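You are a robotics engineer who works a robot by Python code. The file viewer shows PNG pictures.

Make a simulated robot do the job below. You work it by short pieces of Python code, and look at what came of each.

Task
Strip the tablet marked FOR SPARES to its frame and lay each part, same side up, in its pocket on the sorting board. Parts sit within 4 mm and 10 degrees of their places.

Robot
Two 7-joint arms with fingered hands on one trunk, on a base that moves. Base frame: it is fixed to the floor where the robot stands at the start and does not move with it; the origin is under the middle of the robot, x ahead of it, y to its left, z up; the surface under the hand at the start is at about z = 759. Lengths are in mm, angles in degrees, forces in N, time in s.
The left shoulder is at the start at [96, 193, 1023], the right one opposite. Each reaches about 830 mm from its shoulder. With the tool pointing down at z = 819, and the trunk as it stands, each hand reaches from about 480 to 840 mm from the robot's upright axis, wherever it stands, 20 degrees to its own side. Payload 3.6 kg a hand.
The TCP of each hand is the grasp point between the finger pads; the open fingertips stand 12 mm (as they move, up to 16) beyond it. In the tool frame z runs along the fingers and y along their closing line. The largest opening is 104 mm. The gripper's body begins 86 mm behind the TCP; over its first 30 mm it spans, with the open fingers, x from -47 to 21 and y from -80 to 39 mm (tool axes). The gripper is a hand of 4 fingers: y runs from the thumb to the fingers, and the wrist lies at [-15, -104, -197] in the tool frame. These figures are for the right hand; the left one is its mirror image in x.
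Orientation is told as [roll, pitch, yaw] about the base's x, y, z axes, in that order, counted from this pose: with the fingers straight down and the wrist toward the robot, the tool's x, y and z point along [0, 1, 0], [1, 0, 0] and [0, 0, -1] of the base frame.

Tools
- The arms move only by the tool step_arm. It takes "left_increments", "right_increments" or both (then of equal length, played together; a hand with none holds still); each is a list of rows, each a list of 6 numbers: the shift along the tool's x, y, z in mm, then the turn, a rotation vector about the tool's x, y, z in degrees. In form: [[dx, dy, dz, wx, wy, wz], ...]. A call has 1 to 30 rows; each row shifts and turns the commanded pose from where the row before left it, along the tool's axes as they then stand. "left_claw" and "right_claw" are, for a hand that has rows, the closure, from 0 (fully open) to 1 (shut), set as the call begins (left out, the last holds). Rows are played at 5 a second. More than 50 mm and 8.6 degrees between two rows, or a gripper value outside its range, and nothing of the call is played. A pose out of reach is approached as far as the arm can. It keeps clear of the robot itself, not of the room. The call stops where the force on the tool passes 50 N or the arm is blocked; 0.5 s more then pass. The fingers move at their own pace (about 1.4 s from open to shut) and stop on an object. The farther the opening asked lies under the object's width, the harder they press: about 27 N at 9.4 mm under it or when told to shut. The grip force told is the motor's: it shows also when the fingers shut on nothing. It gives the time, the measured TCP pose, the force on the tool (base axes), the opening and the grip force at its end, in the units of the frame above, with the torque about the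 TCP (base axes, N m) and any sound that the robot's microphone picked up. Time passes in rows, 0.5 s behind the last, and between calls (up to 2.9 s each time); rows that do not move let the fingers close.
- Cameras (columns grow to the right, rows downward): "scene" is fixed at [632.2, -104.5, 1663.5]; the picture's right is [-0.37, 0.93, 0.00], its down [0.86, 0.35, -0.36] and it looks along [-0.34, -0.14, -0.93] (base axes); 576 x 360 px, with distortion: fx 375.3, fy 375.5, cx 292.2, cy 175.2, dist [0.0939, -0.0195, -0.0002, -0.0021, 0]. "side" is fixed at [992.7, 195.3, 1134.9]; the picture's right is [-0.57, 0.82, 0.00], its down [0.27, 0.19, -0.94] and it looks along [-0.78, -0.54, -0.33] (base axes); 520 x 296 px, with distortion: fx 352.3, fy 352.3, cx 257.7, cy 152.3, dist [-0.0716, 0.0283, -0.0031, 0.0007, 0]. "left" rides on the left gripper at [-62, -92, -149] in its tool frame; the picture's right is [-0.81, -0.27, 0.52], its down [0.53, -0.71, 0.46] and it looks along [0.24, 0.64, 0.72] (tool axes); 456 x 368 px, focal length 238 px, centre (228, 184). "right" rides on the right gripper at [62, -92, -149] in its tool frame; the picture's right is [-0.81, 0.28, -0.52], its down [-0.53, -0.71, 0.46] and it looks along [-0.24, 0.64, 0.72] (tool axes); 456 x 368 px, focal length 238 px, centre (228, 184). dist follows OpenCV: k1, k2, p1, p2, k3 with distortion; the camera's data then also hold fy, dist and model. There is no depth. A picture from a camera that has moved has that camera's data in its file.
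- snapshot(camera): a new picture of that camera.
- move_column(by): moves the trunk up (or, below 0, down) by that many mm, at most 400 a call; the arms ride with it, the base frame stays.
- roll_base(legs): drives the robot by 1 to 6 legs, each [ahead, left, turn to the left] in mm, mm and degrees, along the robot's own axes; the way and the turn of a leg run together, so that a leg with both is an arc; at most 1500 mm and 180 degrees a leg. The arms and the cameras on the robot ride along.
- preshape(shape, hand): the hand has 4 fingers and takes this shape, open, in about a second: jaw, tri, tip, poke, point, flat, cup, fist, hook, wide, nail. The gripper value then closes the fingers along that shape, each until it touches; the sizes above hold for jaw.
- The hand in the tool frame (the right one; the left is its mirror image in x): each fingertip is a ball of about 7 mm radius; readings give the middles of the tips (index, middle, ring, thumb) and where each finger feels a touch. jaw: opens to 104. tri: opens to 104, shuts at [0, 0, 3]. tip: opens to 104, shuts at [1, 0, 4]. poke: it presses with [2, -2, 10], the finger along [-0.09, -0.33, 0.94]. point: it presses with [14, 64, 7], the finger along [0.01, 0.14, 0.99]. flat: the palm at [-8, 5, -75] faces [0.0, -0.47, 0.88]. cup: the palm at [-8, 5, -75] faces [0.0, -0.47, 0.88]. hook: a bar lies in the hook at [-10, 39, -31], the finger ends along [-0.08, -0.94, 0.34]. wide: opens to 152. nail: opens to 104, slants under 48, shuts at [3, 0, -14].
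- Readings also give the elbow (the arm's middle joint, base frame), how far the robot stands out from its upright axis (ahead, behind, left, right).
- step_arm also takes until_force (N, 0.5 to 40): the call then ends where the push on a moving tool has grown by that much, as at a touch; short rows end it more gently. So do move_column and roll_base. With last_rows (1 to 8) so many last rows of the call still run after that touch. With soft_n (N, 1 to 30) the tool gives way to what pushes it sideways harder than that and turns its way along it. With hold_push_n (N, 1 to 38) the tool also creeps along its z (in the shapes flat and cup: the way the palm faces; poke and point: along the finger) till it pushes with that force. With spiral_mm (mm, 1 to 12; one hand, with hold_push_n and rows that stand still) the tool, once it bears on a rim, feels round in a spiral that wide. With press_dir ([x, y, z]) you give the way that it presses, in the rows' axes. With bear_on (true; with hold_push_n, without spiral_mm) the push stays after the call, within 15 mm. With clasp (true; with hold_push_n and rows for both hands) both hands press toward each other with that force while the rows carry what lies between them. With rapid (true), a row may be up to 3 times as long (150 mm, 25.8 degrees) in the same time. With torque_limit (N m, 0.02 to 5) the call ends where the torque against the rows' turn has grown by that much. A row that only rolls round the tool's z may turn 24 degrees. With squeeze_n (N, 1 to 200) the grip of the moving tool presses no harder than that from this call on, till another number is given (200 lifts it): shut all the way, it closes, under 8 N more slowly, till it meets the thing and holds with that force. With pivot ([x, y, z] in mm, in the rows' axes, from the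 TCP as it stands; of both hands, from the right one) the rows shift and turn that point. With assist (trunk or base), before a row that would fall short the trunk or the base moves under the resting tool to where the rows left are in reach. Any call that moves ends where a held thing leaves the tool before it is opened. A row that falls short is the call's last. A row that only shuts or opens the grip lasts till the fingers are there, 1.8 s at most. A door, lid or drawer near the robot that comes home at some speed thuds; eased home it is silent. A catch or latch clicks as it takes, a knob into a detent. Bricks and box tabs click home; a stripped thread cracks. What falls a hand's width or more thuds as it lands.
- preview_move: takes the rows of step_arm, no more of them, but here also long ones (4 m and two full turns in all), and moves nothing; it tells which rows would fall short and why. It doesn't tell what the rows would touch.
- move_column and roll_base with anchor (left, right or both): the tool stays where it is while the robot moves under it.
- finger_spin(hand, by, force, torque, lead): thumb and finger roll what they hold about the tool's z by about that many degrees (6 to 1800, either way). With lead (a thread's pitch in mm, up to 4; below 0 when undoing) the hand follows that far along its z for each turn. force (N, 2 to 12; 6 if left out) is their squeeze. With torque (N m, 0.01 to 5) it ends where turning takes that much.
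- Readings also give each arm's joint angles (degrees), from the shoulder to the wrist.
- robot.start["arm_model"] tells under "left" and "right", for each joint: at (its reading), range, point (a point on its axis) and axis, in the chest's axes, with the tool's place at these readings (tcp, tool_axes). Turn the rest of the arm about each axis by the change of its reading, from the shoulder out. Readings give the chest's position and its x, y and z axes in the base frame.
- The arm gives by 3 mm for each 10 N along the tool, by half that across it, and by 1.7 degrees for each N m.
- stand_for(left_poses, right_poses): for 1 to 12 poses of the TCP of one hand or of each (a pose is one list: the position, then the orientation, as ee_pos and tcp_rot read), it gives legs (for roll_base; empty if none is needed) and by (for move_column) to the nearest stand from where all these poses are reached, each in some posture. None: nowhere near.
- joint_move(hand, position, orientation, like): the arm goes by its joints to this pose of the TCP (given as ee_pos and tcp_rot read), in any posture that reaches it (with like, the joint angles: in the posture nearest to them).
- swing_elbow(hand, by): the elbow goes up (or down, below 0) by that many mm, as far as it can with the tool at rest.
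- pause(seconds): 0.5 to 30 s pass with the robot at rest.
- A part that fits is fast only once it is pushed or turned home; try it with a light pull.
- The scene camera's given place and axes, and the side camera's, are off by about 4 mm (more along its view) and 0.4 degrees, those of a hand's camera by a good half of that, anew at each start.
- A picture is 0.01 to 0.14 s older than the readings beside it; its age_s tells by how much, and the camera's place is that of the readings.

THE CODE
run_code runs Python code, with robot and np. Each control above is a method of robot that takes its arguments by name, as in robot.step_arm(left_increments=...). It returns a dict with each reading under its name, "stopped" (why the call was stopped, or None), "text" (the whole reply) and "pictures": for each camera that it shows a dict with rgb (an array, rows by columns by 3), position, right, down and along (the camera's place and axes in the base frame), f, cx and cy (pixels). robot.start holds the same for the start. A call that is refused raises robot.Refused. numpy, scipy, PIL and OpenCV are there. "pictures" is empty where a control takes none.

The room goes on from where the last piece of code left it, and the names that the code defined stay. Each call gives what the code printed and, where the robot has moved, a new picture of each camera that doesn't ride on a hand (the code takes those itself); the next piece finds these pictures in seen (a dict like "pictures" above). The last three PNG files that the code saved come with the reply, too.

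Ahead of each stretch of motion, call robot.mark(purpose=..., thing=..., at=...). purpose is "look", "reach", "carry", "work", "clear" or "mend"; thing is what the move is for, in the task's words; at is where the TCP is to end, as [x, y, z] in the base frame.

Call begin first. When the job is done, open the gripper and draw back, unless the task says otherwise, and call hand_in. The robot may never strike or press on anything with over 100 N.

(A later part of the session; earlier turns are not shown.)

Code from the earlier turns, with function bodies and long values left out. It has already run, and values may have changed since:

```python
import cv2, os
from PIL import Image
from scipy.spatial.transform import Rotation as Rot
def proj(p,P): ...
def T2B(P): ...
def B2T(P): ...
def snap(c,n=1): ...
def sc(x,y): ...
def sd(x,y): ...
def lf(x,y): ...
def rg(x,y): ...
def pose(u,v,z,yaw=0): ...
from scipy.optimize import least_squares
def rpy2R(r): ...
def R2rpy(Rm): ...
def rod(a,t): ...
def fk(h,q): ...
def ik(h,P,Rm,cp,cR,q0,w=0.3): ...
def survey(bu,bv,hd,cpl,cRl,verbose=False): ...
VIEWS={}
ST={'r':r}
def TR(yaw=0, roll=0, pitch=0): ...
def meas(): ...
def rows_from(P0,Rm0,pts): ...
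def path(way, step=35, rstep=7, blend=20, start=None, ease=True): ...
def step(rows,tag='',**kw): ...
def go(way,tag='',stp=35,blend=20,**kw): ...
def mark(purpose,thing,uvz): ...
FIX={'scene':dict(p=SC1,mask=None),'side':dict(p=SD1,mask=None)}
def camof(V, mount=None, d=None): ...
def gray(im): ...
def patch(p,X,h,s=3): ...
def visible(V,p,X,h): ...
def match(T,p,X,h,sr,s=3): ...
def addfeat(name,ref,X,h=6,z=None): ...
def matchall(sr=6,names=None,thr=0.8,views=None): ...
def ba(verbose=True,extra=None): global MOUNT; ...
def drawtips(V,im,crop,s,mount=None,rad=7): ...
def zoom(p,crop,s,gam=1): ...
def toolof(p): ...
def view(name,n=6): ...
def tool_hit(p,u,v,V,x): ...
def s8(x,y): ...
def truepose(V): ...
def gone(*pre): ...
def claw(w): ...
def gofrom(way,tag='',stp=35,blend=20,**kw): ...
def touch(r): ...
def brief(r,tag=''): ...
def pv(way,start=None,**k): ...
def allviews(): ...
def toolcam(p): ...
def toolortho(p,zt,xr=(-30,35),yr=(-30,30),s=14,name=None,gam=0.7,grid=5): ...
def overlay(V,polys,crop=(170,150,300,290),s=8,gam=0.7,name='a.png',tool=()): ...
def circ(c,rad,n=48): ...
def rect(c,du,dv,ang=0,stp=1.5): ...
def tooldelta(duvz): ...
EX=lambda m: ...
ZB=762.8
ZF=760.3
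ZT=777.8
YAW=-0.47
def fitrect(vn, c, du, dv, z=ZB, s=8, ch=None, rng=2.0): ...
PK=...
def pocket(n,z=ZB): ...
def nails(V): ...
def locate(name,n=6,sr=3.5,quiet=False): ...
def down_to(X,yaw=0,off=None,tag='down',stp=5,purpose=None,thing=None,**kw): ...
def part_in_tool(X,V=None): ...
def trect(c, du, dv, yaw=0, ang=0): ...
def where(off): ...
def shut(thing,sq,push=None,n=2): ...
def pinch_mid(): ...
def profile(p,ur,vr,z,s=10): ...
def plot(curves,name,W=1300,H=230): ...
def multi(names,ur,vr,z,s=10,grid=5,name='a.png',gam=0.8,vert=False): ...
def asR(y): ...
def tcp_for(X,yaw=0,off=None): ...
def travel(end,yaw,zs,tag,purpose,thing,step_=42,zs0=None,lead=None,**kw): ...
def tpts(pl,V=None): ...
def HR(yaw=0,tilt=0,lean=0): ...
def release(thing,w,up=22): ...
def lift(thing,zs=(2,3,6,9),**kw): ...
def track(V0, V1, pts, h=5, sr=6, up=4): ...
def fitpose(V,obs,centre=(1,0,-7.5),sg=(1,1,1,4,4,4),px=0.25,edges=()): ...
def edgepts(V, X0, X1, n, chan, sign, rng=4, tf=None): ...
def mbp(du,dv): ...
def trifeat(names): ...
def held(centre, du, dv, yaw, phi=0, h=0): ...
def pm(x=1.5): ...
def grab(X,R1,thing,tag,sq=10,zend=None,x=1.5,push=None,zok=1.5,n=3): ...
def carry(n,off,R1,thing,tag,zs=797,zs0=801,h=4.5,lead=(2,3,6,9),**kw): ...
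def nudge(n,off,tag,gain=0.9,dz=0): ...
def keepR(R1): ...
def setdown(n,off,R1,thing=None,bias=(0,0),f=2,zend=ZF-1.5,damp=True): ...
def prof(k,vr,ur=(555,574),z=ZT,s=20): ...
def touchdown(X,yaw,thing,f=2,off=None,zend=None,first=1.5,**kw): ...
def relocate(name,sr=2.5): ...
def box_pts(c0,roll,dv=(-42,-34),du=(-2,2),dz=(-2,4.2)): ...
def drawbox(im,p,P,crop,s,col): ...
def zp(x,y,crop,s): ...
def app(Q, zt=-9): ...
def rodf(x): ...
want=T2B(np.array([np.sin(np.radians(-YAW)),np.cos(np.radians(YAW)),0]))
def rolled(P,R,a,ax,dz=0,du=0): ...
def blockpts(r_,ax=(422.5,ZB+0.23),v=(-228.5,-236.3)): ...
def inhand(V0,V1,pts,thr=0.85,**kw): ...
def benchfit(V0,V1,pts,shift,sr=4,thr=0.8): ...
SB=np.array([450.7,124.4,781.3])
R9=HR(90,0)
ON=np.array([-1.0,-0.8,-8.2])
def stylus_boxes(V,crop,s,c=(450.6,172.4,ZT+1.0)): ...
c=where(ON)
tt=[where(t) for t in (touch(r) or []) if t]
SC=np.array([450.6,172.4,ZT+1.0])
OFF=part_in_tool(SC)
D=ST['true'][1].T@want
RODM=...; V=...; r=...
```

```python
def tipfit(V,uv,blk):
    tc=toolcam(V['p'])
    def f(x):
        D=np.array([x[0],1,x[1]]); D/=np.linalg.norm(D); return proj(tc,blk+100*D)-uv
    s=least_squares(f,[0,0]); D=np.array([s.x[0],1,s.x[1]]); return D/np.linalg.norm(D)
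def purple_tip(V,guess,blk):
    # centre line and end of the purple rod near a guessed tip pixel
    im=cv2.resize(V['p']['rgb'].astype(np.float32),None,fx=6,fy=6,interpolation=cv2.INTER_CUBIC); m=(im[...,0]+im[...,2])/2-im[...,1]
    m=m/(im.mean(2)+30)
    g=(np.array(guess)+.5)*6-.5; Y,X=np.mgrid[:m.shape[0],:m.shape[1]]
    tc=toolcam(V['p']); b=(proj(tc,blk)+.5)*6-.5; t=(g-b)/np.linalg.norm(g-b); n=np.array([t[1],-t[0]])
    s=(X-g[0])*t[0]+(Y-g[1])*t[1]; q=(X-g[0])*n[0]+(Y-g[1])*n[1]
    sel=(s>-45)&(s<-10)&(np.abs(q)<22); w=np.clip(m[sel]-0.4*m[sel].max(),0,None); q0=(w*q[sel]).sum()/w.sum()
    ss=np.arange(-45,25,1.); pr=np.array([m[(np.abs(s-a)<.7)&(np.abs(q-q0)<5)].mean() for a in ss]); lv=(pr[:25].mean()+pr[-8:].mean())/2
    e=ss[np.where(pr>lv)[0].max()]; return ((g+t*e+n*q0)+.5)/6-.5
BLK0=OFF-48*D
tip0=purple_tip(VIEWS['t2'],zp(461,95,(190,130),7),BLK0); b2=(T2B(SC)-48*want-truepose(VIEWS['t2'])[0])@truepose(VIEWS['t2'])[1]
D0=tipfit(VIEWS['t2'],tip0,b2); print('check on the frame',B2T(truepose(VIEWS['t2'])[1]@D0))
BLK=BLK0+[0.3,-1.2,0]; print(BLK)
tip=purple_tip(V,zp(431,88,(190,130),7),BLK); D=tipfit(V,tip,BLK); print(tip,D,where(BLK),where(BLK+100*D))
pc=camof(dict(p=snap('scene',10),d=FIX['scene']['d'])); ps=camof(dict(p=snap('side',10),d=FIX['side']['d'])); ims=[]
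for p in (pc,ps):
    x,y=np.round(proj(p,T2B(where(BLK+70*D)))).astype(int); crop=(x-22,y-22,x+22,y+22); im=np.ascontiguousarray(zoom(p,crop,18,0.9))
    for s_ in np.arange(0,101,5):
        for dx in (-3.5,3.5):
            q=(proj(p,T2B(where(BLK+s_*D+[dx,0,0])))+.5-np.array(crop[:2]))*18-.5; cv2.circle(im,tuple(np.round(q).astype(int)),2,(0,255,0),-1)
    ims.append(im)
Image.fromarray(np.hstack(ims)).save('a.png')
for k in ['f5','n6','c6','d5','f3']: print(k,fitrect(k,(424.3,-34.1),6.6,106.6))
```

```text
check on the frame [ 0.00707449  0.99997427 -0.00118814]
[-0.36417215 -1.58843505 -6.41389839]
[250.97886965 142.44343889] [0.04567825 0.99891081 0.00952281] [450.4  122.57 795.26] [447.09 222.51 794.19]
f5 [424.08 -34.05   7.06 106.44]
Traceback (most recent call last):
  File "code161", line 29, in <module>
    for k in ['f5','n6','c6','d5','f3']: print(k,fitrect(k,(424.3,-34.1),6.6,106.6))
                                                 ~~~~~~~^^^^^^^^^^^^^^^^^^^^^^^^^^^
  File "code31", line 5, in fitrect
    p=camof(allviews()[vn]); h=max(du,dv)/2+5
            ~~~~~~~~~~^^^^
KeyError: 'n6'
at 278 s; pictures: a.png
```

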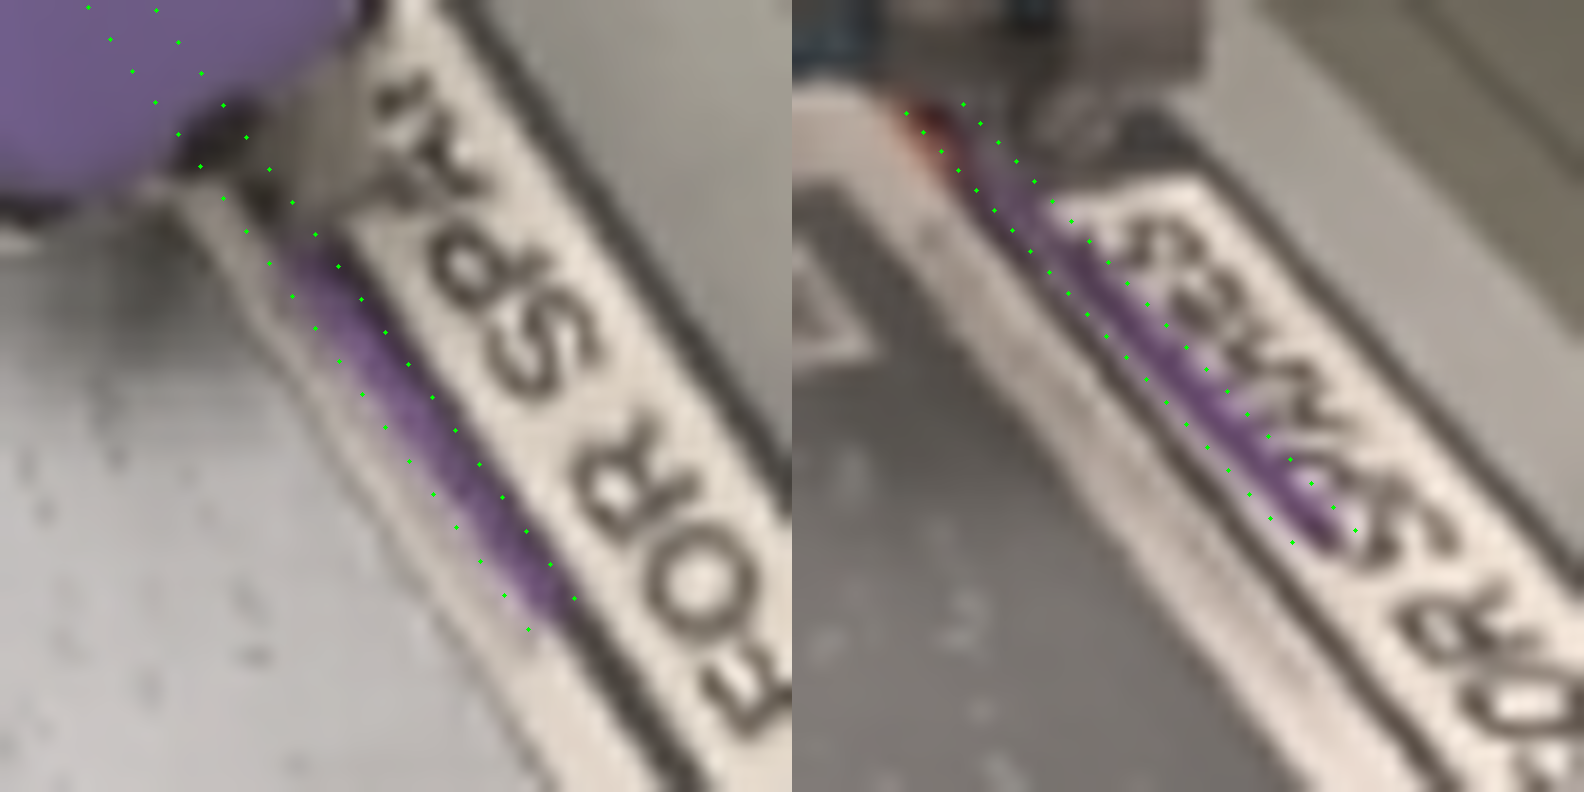

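```python
PK['stylus']=(424.15,-34.05,6.6,106.6)
def align(D,Rm,extra=0):
    a=np.cross(Rm@D,want); return Rot.from_rotvec(a/np.linalg.norm(a)*np.arcsin(np.linalg.norm(a))).as_matrix()@Rm
RP=align(D,ST['true'][1]); OFF=BLK+48*D
u,v=PK['stylus'][:2]
r=travel(tcp_for((u,v,ZB+8),RP,OFF),RP,792,'carry','carry','stylus',zs0=792)
V=locate('t5'); tip=purple_tip(V,tip,BLK); D=tipfit(V,tip,BLK); OFF=BLK+48*D
print(tip,D,where(BLK),where(OFF),where(BLK+100*D),touch(r))
RODM=np.array([OFF+s*D+[x,0,0] for s in np.arange(-44,52.1,3) for x in (-2.2,2.2)])
overlay(V,[pocket('stylus')],tool=[RODM],crop=(190,130,300,270),s=7,name='b.png');
```

```text
carry t 280.4 uvz [424.1 -77.4 765. ] rpy [-0.1 -0.8 87.3] F [-0.2  0.5 -0.8] w 3.3 grip 4.9 tips [4.0, 6.5, -13.9] [3.6, -10.7, -15.7] touch [[-1.3, 1.6, -7.9], None, None, [-0.2, -5.8, -7.8]] 
locate t5 n 11 med 0.2 true [424.57 -78.51 763.9 ] [-0.14 -0.61 87.24] cam-read [424.1 -79.8 763.5] read [424.1 -77.4 765. ]
code161:13: RuntimeWarning: invalid value encountered in scalar divide
  sel=(s>-45)&(s<-10)&(np.abs(q)<22); w=np.clip(m[sel]-0.4*m[sel].max(),0,None); q0=(w*q[sel]).sum()/w.sum()
code161:14: RuntimeWarning: Mean of empty slice.
  ss=np.arange(-45,25,1.); pr=np.array([m[(np.abs(s-a)<.7)&(np.abs(q-q0)<5)].mean() for a in ss]); lv=(pr[:25].mean()+pr[-8:].mean())/2
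numpy/_core/_methods.py:144: RuntimeWarning: invalid value encountered in divide
  ret = ret.dtype.type(ret / rcount)
Traceback (most recent call last):
  File "code162", line 7, in <module>
    V=locate('t5'); tip=purple_tip(V,tip,BLK); D=tipfit(V,tip,BLK); OFF=BLK+48*D
                        ~~~~~~~~~~^^^^^^^^^^^
  File "code161", line 15, in purple_tip
    e=ss[np.where(pr>lv)[0].max()]; return ((g+t*e+n*q0)+.5)/6-.5
         ~~~~~~~~~~~~~~~~~~~~~~^^
ValueError: zero-size array to reduction operation maximum which has no identity
at 280 s; pictures: scene, side
```

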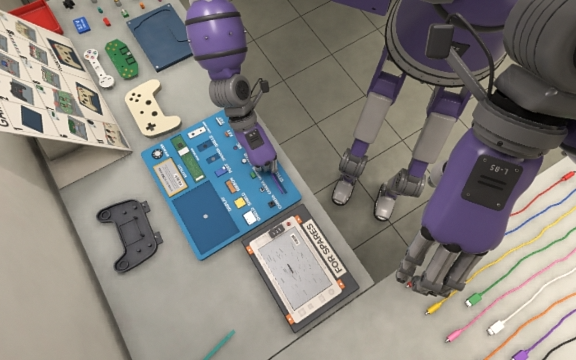

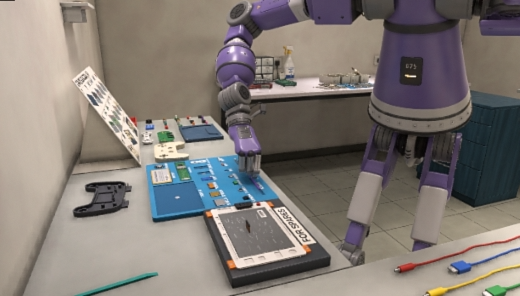

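```python
RODM=np.array([OFF+s*D+[x,0,0] for s in np.arange(-44,52.1,3) for x in (-2.2,2.2)])
overlay(V,[pocket('stylus')],tool=[RODM],crop=(190,120,300,260),s=7,name='b.png');
```

```text
at 280 s; pictures: b.png
```

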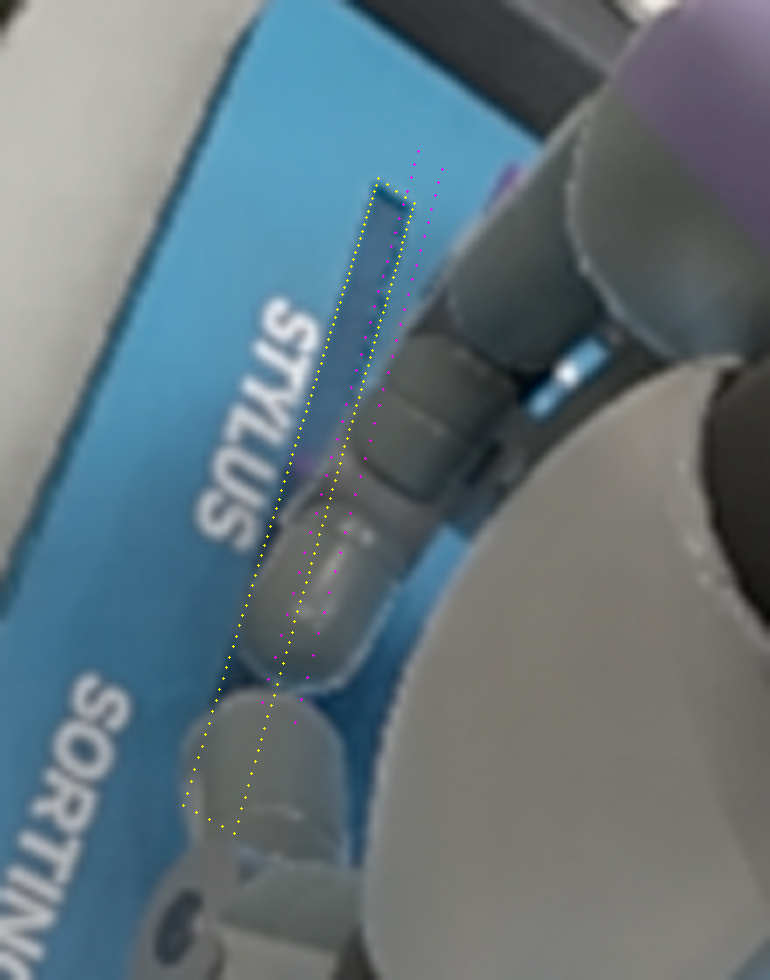

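```python
def showrod(BLK,D,name='a.png'):
    pc=camof(dict(p=snap('scene',10),d=FIX['scene']['d'])); ps=camof(dict(p=snap('side',10),d=FIX['side']['d'])); ims=[]
    for p in (pc,ps):
        x,y=np.round(proj(p,T2B(where(BLK+70*D)))).astype(int); crop=(x-18,y-18,x+18,y+18); im=np.ascontiguousarray(zoom(p,crop,22,0.9))
        for s_ in np.arange(0,101,5):
            for dx in (-3.5,3.5):
                q=(proj(p,T2B(where(BLK+s_*D+[dx,0,0])))+.5-np.array(crop[:2]))*22-.5; cv2.circle(im,tuple(np.round(q).astype(int)),2,(0,255,0),-1)
        ims.append(im)
    Image.fromarray(np.hstack(ims)).save(name)
tip=zp(521,168,(190,120),7); D=tipfit(V,tip,BLK); OFF=BLK+48*D
print(D,where(BLK),where(OFF),where(BLK+100*D)); showrod(BLK,D)
```

```text
[-0.05635644  0.99550348 -0.0761366 ] [424.84 -80.18 770.3 ] [429.83 -32.63 774.46] [435.24  18.89 778.98]
at 280 s; pictures: a.png
```

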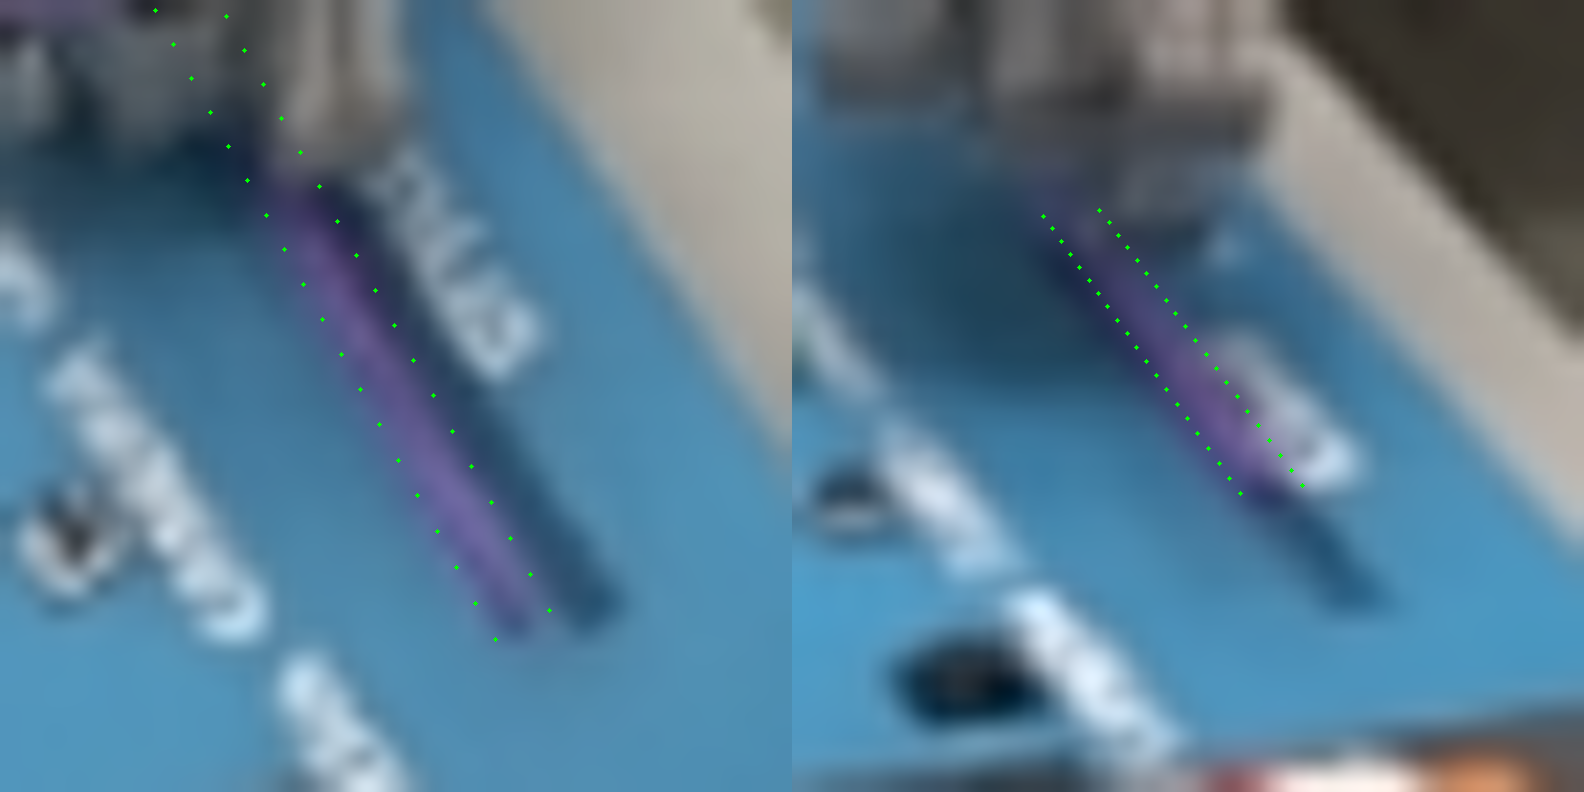

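```python
def slowto(off,X,R1,n,tag,purpose,thing,**kw):
    P0,Rm0=ST['true']; c0=P0+Rm0@off; dr=Rot.from_matrix(Rm0.T@R1).as_rotvec(); pts=[]
    for f in (1-np.cos(np.linspace(0,np.pi,n+1)[1:]))/2:
        Rk=Rm0@Rot.from_rotvec(dr*f).as_matrix(); pts.append((c0+(T2B(X)-c0)*f-Rk@off,Rk))
    mark(purpose,thing,B2T(pts[-1][0])); return step(rows_from(P0,Rm0,pts),tag,**kw)
RP=align(D,ST['true'][1]); u,v=PK['stylus'][:2]
r=slowto(OFF,np.array([u,v,ZB+5.5]),RP,5,'square','carry','stylus')
V=locate('t6'); print(touch(r))
RODM=np.array([OFF+s*D+[x,0,0] for s in np.arange(-44,52.1,3) for x in (-2.2,2.2)])
overlay(V,[pocket('stylus')],tool=[RODM],crop=(190,120,300,260),s=7,name='b.png'); print(where(BLK),where(OFF),where(BLK+100*D)); showrod(BLK,D)
```

```text
square t 281.6 uvz [422.8 -81.8 761.8] rpy [ 0.1  4.1 92.8] F [-0.9 -0.9  0.6] w 3.3 grip 4.3 tips [4.0, 6.5, -13.9] [3.6, -10.7, -15.7] touch [[-1.1, 2.1, -7.9], None, None, [-0.3, -6.4, -7.9]] 
locate t6 n 10 med 0.14 true [422.99 -81.94 761.53] [-5.000e-02  4.130e+00  9.258e+01] cam-read [423.1 -81.1 762. ] read [422.8 -81.8 761.8]
[[-1.1, 2.1, -7.9], None, None, [-0.3, -6.4, -7.9]]
[423.4  -83.04 768.05] [423.95 -35.05 768.25] [424.54  16.95 768.47]
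at 282 s; pictures: scene, side, b.png, a.png
```

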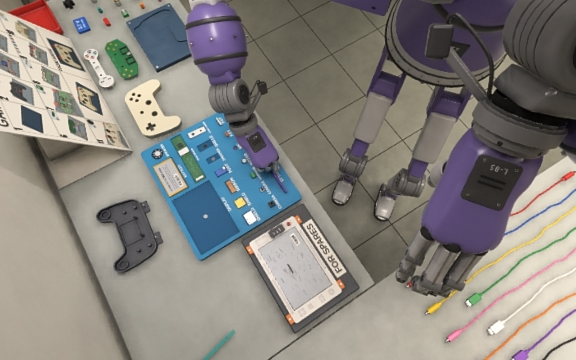

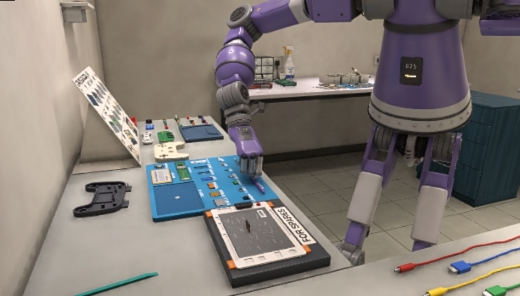

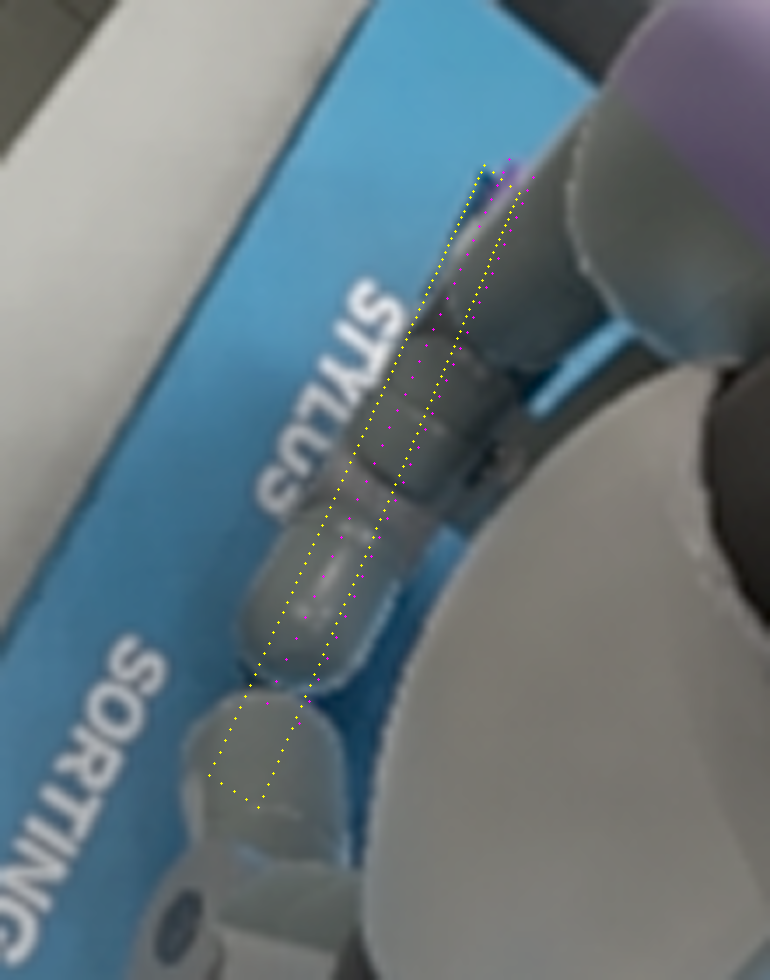

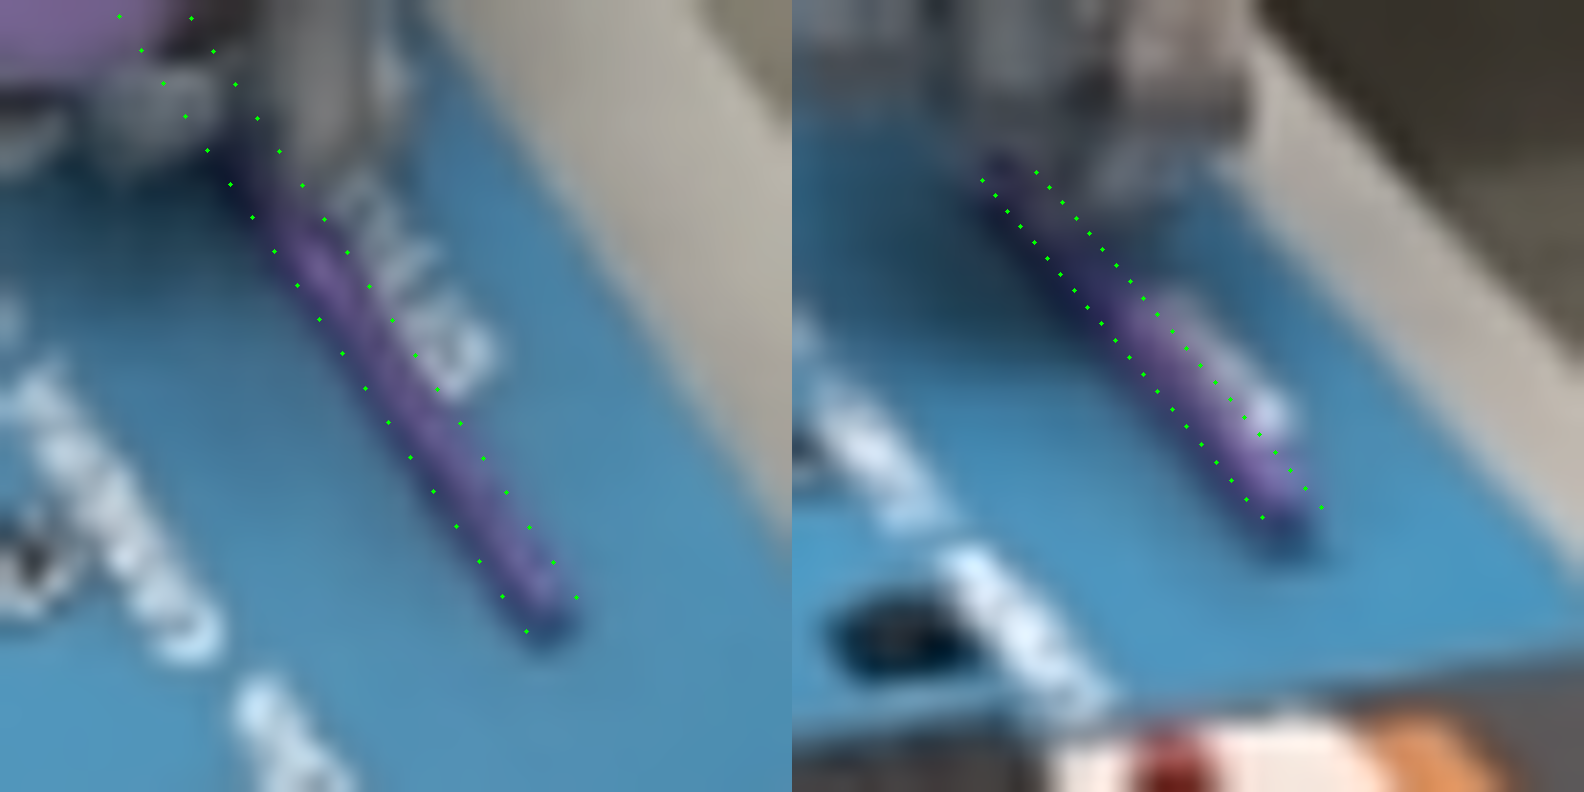

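```python
r=setdown('stylus',OFF,RP,'stylus',f=1.5,zend=ZF+1.2)
V=locate('t7'); V['skip']=True; print(touch(r))
overlay(V,[pocket('stylus')],tool=[RODM],crop=(190,120,300,260),s=7,name='b.png'); print(where(BLK),where(OFF),where(BLK+100*D)); showrod(BLK,D)
```

```text
set t 283.6 uvz [423.9 -81.  755.8] rpy [ 0.1  4.2 92.8] F [ 0.4 -0.7  0.7] w 3.7 grip 4.7 tips [4.0, 8.3, -13.2] [3.6, -10.7, -15.7] touch [[-1.2, 3.3, -7.7], None, None, [-0.7, -5.8, -7.9]] STOP stopped in row 6 (right hand): the force on the tool changed by as much as was asked; the commanded pose now l
locate t7 n 12 med 0.19 true [422.75 -81.45 756.07] [ 0.13  4.34 92.72] cam-read [422.2 -82.  755.9] read [423.9 -81.  755.8]
[[-1.2, 3.3, -7.7], None, None, [-0.7, -5.8, -7.9]]
[423.18 -82.53 762.58] [423.62 -34.53 762.61] [424.09  17.47 762.63]
at 284 s; pictures: scene, side, b.png, a.png
```

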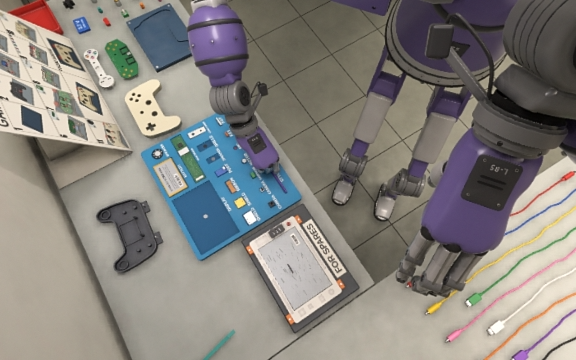

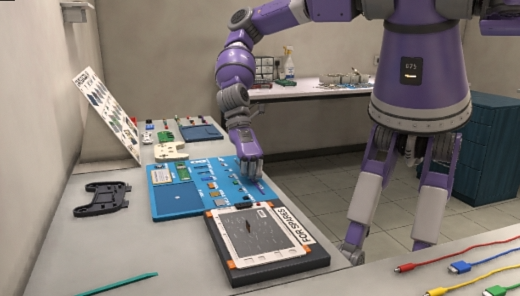

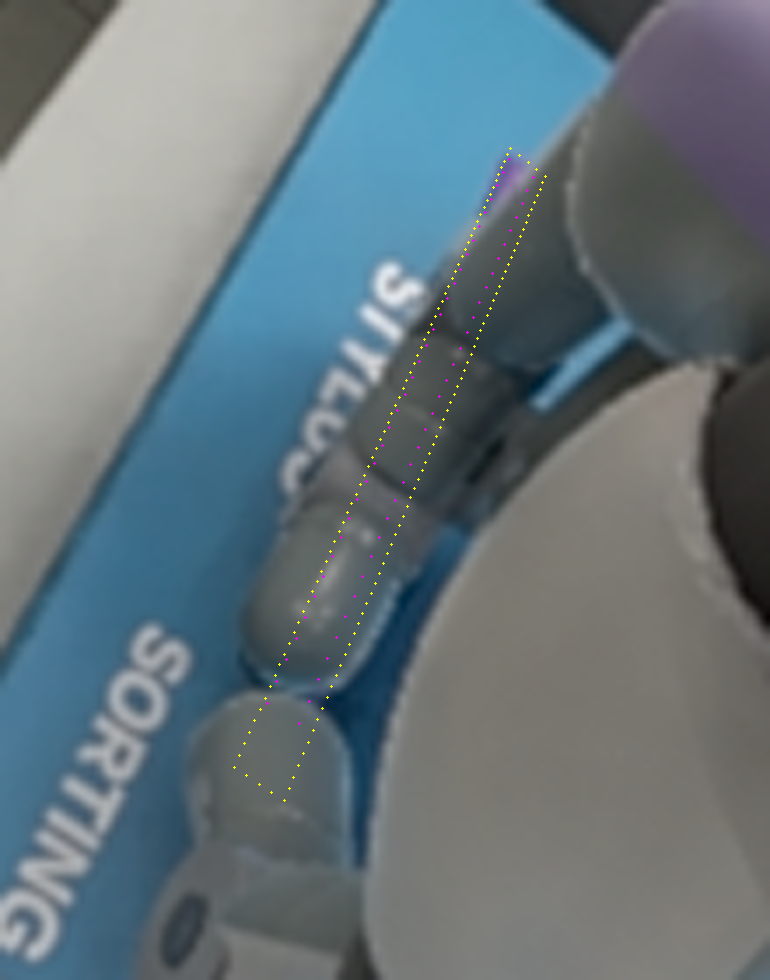

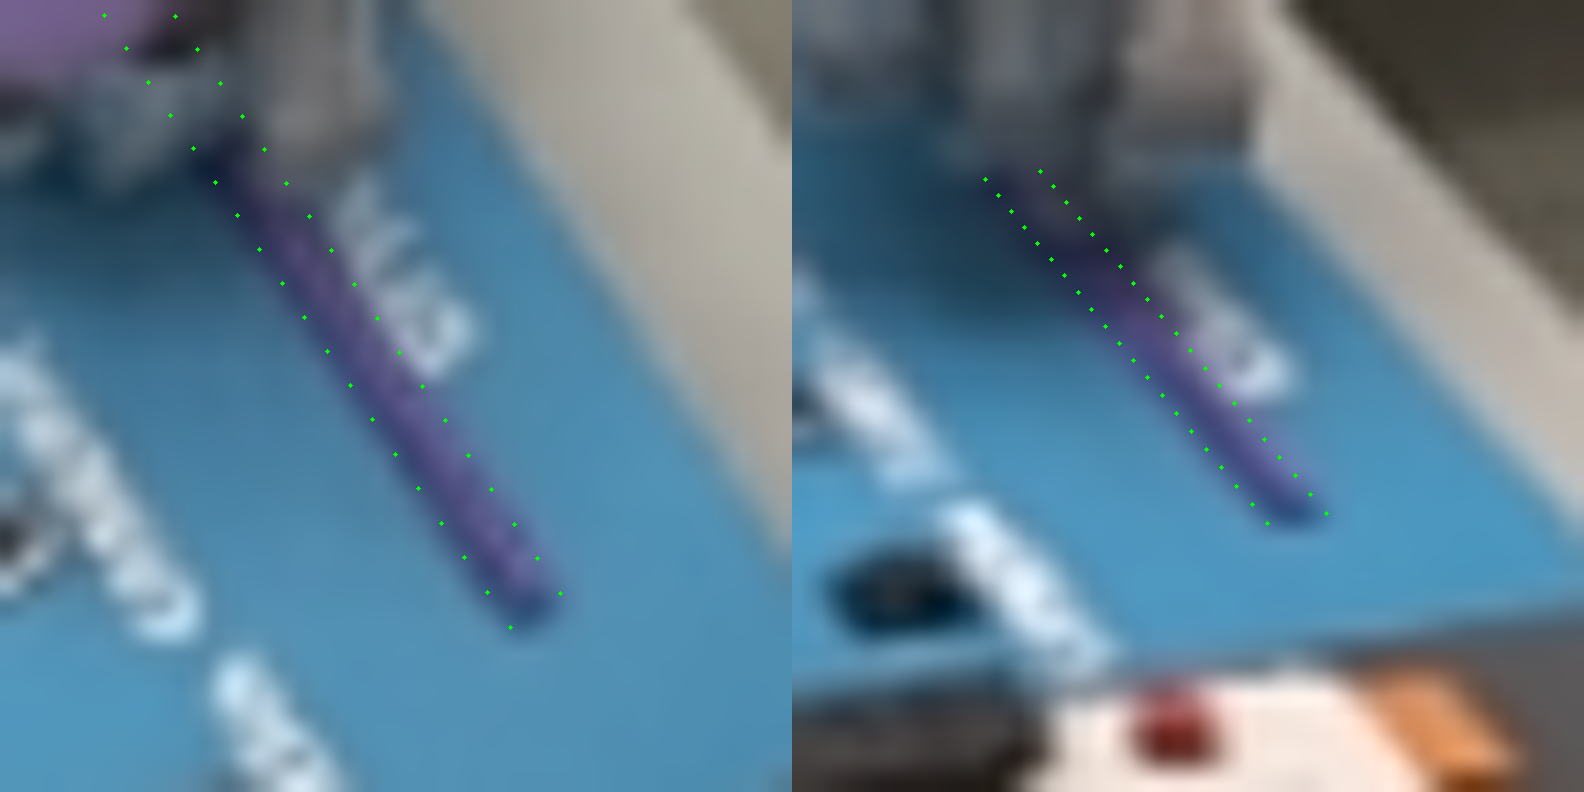

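```python
r=release('stylus',9)
V=locate('t8')
overlay(V,[pocket('stylus')],crop=(180,130,290,290),s=6,name='b.png');
multi(['g9','m1','t1','b1'],(452,530),(72,112),785,s=10,name='a.png')
multi(['h4','m1','b4','d5'],(452,530),(72,112),ZT+0.3,s=10,name='c.png')
```

```text
release t 285.3 uvz [421.8 -80.8 778.7] rpy [-0.   4.2 92.9] F [-0.2 -0.2  1.1] w 8.9 grip 0.0 tips [3.7, 11.7, -13.6] [3.2, -11.9, -14.6] touch None 
locate t8 n 13 med 0.17 true [422.46 -81.28 779.02] [-1.000e-02  4.320e+00  9.271e+01] cam-read [422.8 -81.4 779.5] read [421.8 -80.8 778.7]
at 285 s; pictures: scene, side, b.png, a.png, c.png
```

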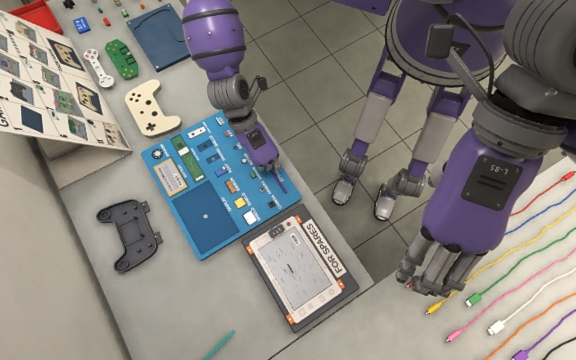

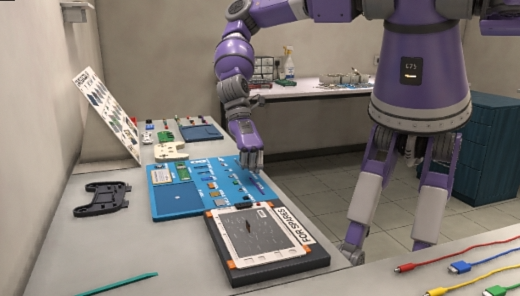

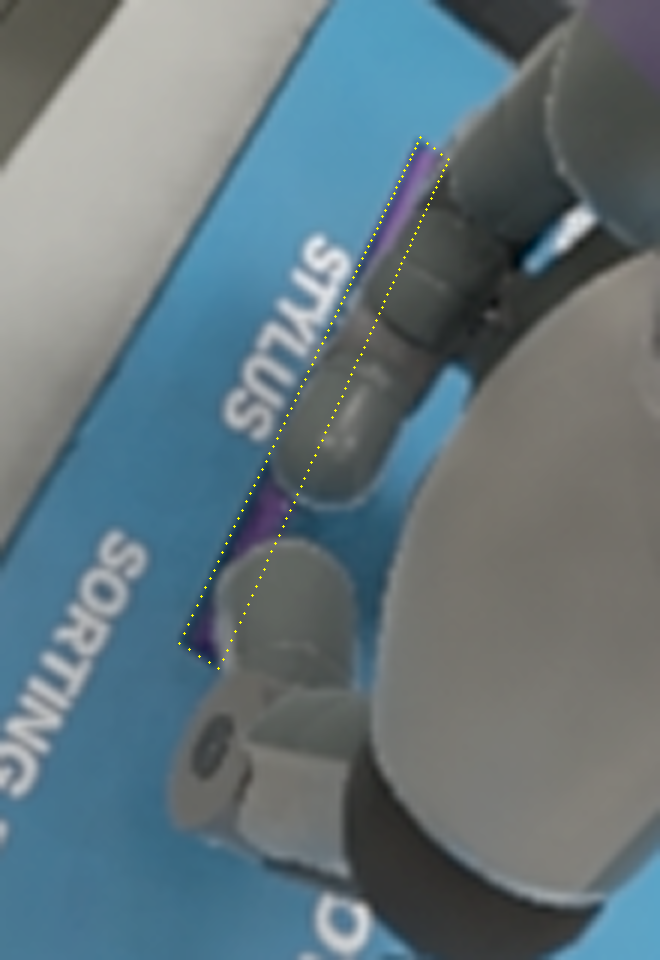

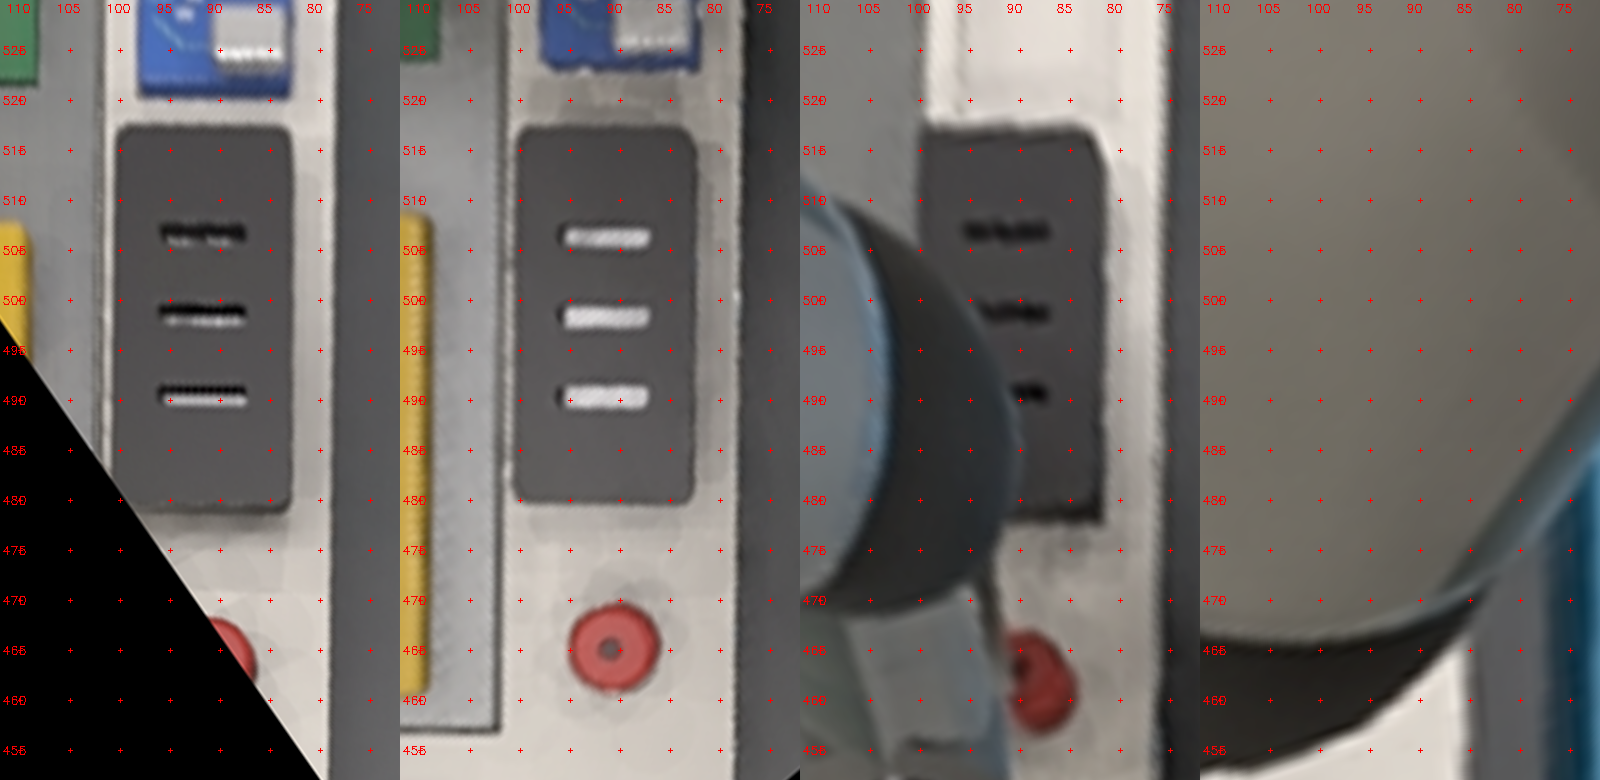

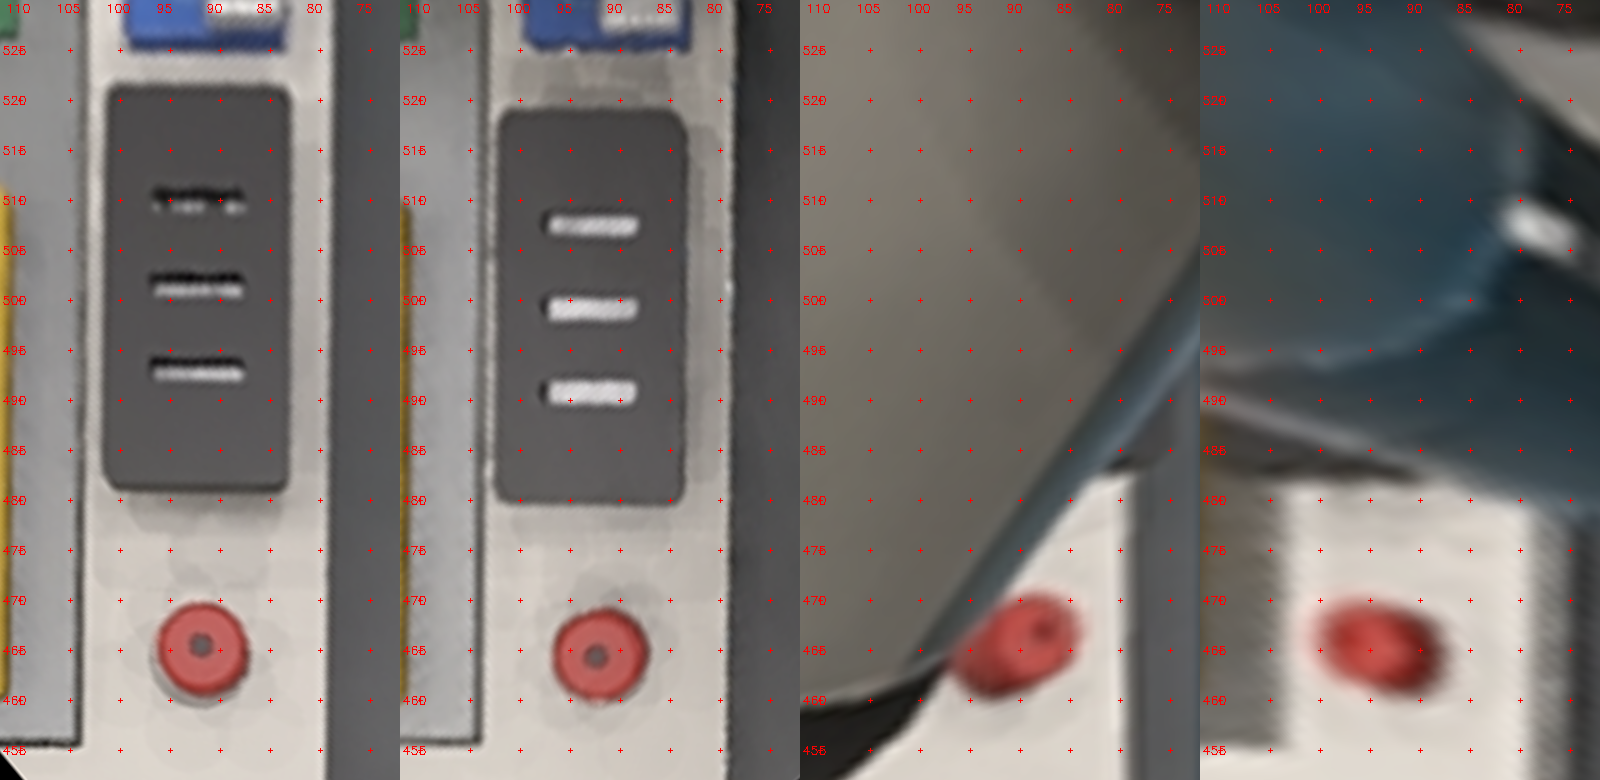

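```python
ims=[]
for k in ['p1','p2b','c6','n6']:
    V_=VIEWS[k]; x,y=np.round(proj(camof(V_),T2B([498.5,88,782]))).astype(int); h=36 if k[0]=='p' else 18
    crop=(x-h,y-h,x+h,y+h); s=720//(2*h); im=np.ascontiguousarray(zoom(V_['p'],crop,s,0.55))
    P=np.array([[498.5+a,91.5+b,z] for a in(-19,19) for b in(-9,9) for z in (783.2,785.2)]); drawbox(im,camof(V_),P,crop,s,(255,255,0))
    P=np.array([[498.5+a,91.5+b,z] for a in(-16,16) for b in(-7,7) for z in (778.1,783.2)]); drawbox(im,camof(V_),P,crop,s,(0,255,255)); ims.append(im)
Image.fromarray(np.vstack([np.hstack(ims[:2]),np.hstack(ims[2:])])).save('a.png')
```

```text
at 285 s; pictures: a.png
```

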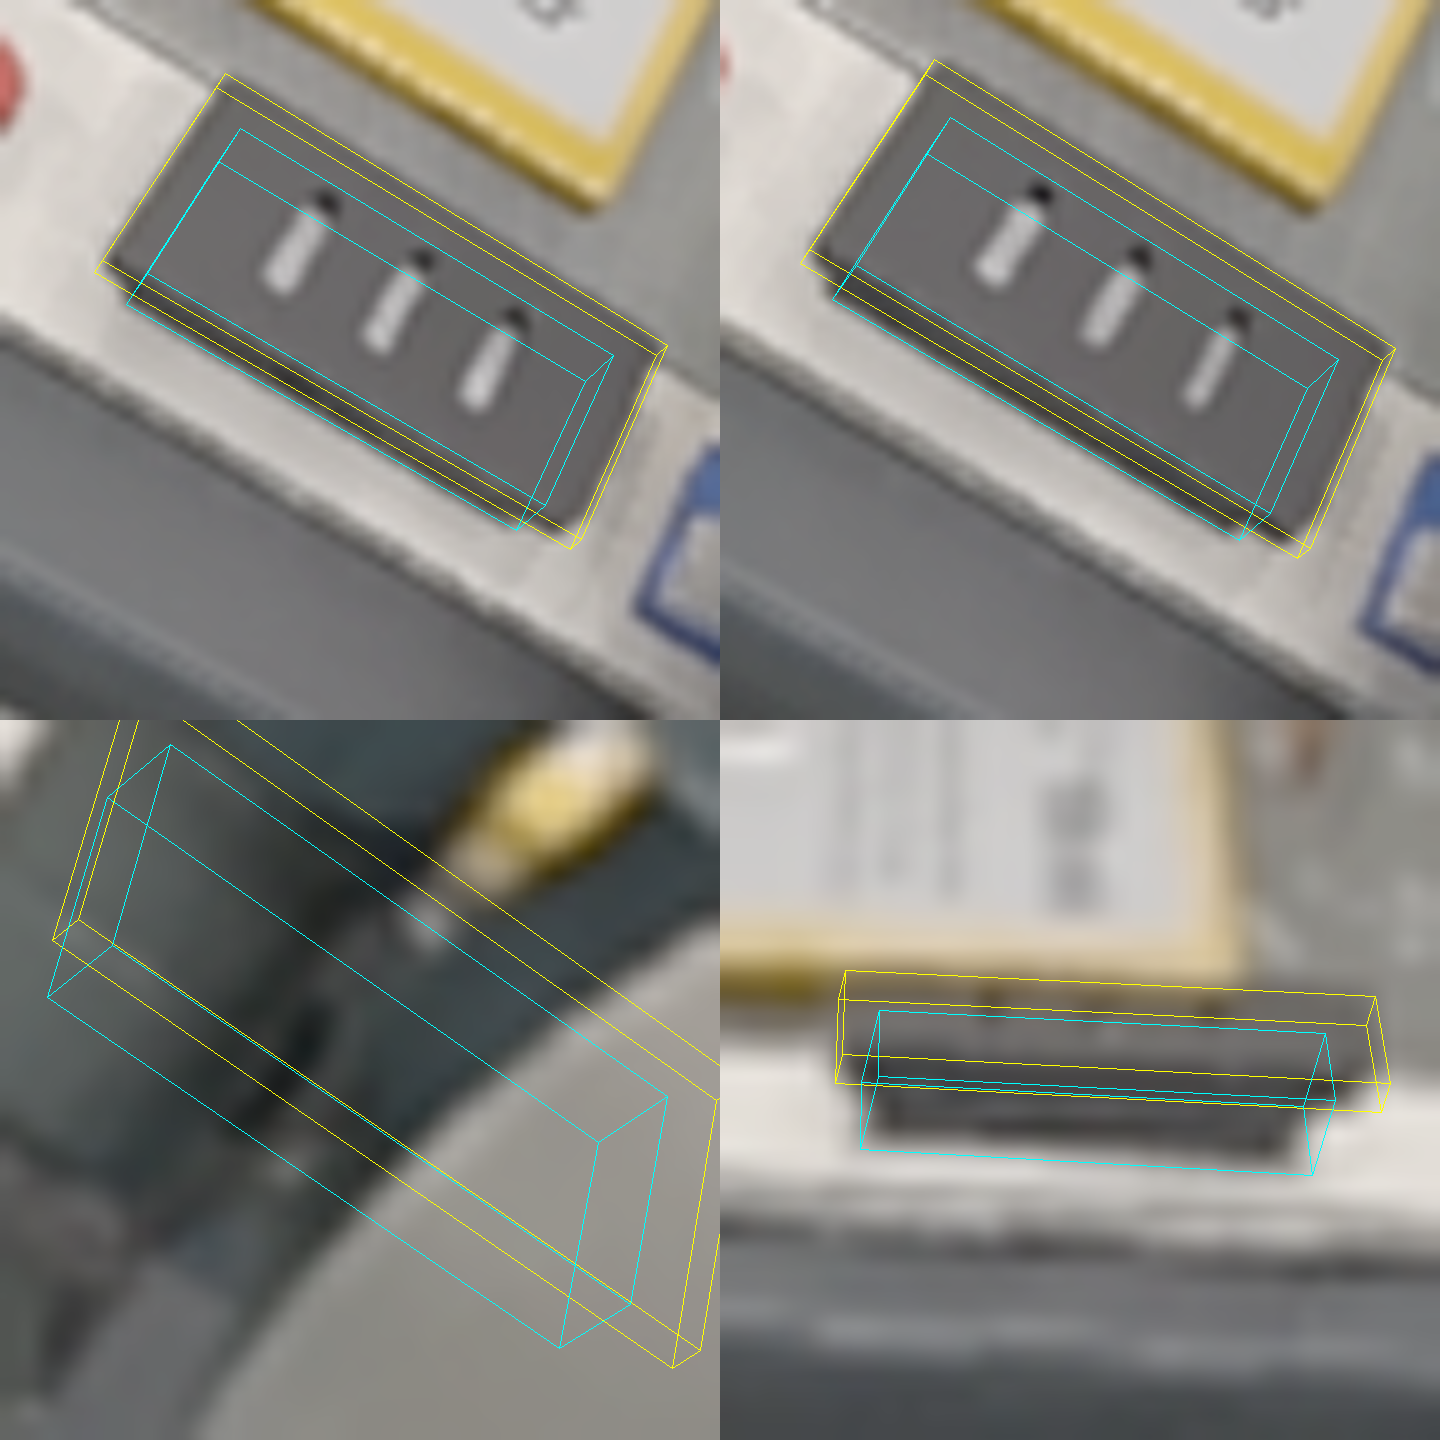

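```python
GR=np.array([498.5,91.5,783.2]); RG=HR(90,0); O=np.array([0.3,-0.7,-7.5])
r=travel(tcp_for(GR+[0,0,9],RG,O),RG,795,'to grille','reach','grille',zs0=790,right_claw=claw(20.5))
V=locate('u1'); print(where(O))
overlay(V,[rect(GR+[0,0,2],38,18,YAW)],tool=nails(V),crop=(170,160,300,290),s=7,name='a.png');
```

```text
to grille t 287.2 uvz [500.2  93.6 784.2] rpy [-0.1  0.1 89.8] F [-0.2 -0.2  0.1] w 20.0 grip 0.0 tips [3.0, 16.6, -14.3] [2.6, -18.1, -15.5] touch None 
locate u1 n 19 med 0.11 true [499.93  92.6  784.  ] [-5.000e-02  1.200e-01  8.964e+01] cam-read [501.1  92.2 784.5] read [500.2  93.6 784.2]
[499.62  91.92 791.5 ]
at 287 s; pictures: scene, side, a.png
```

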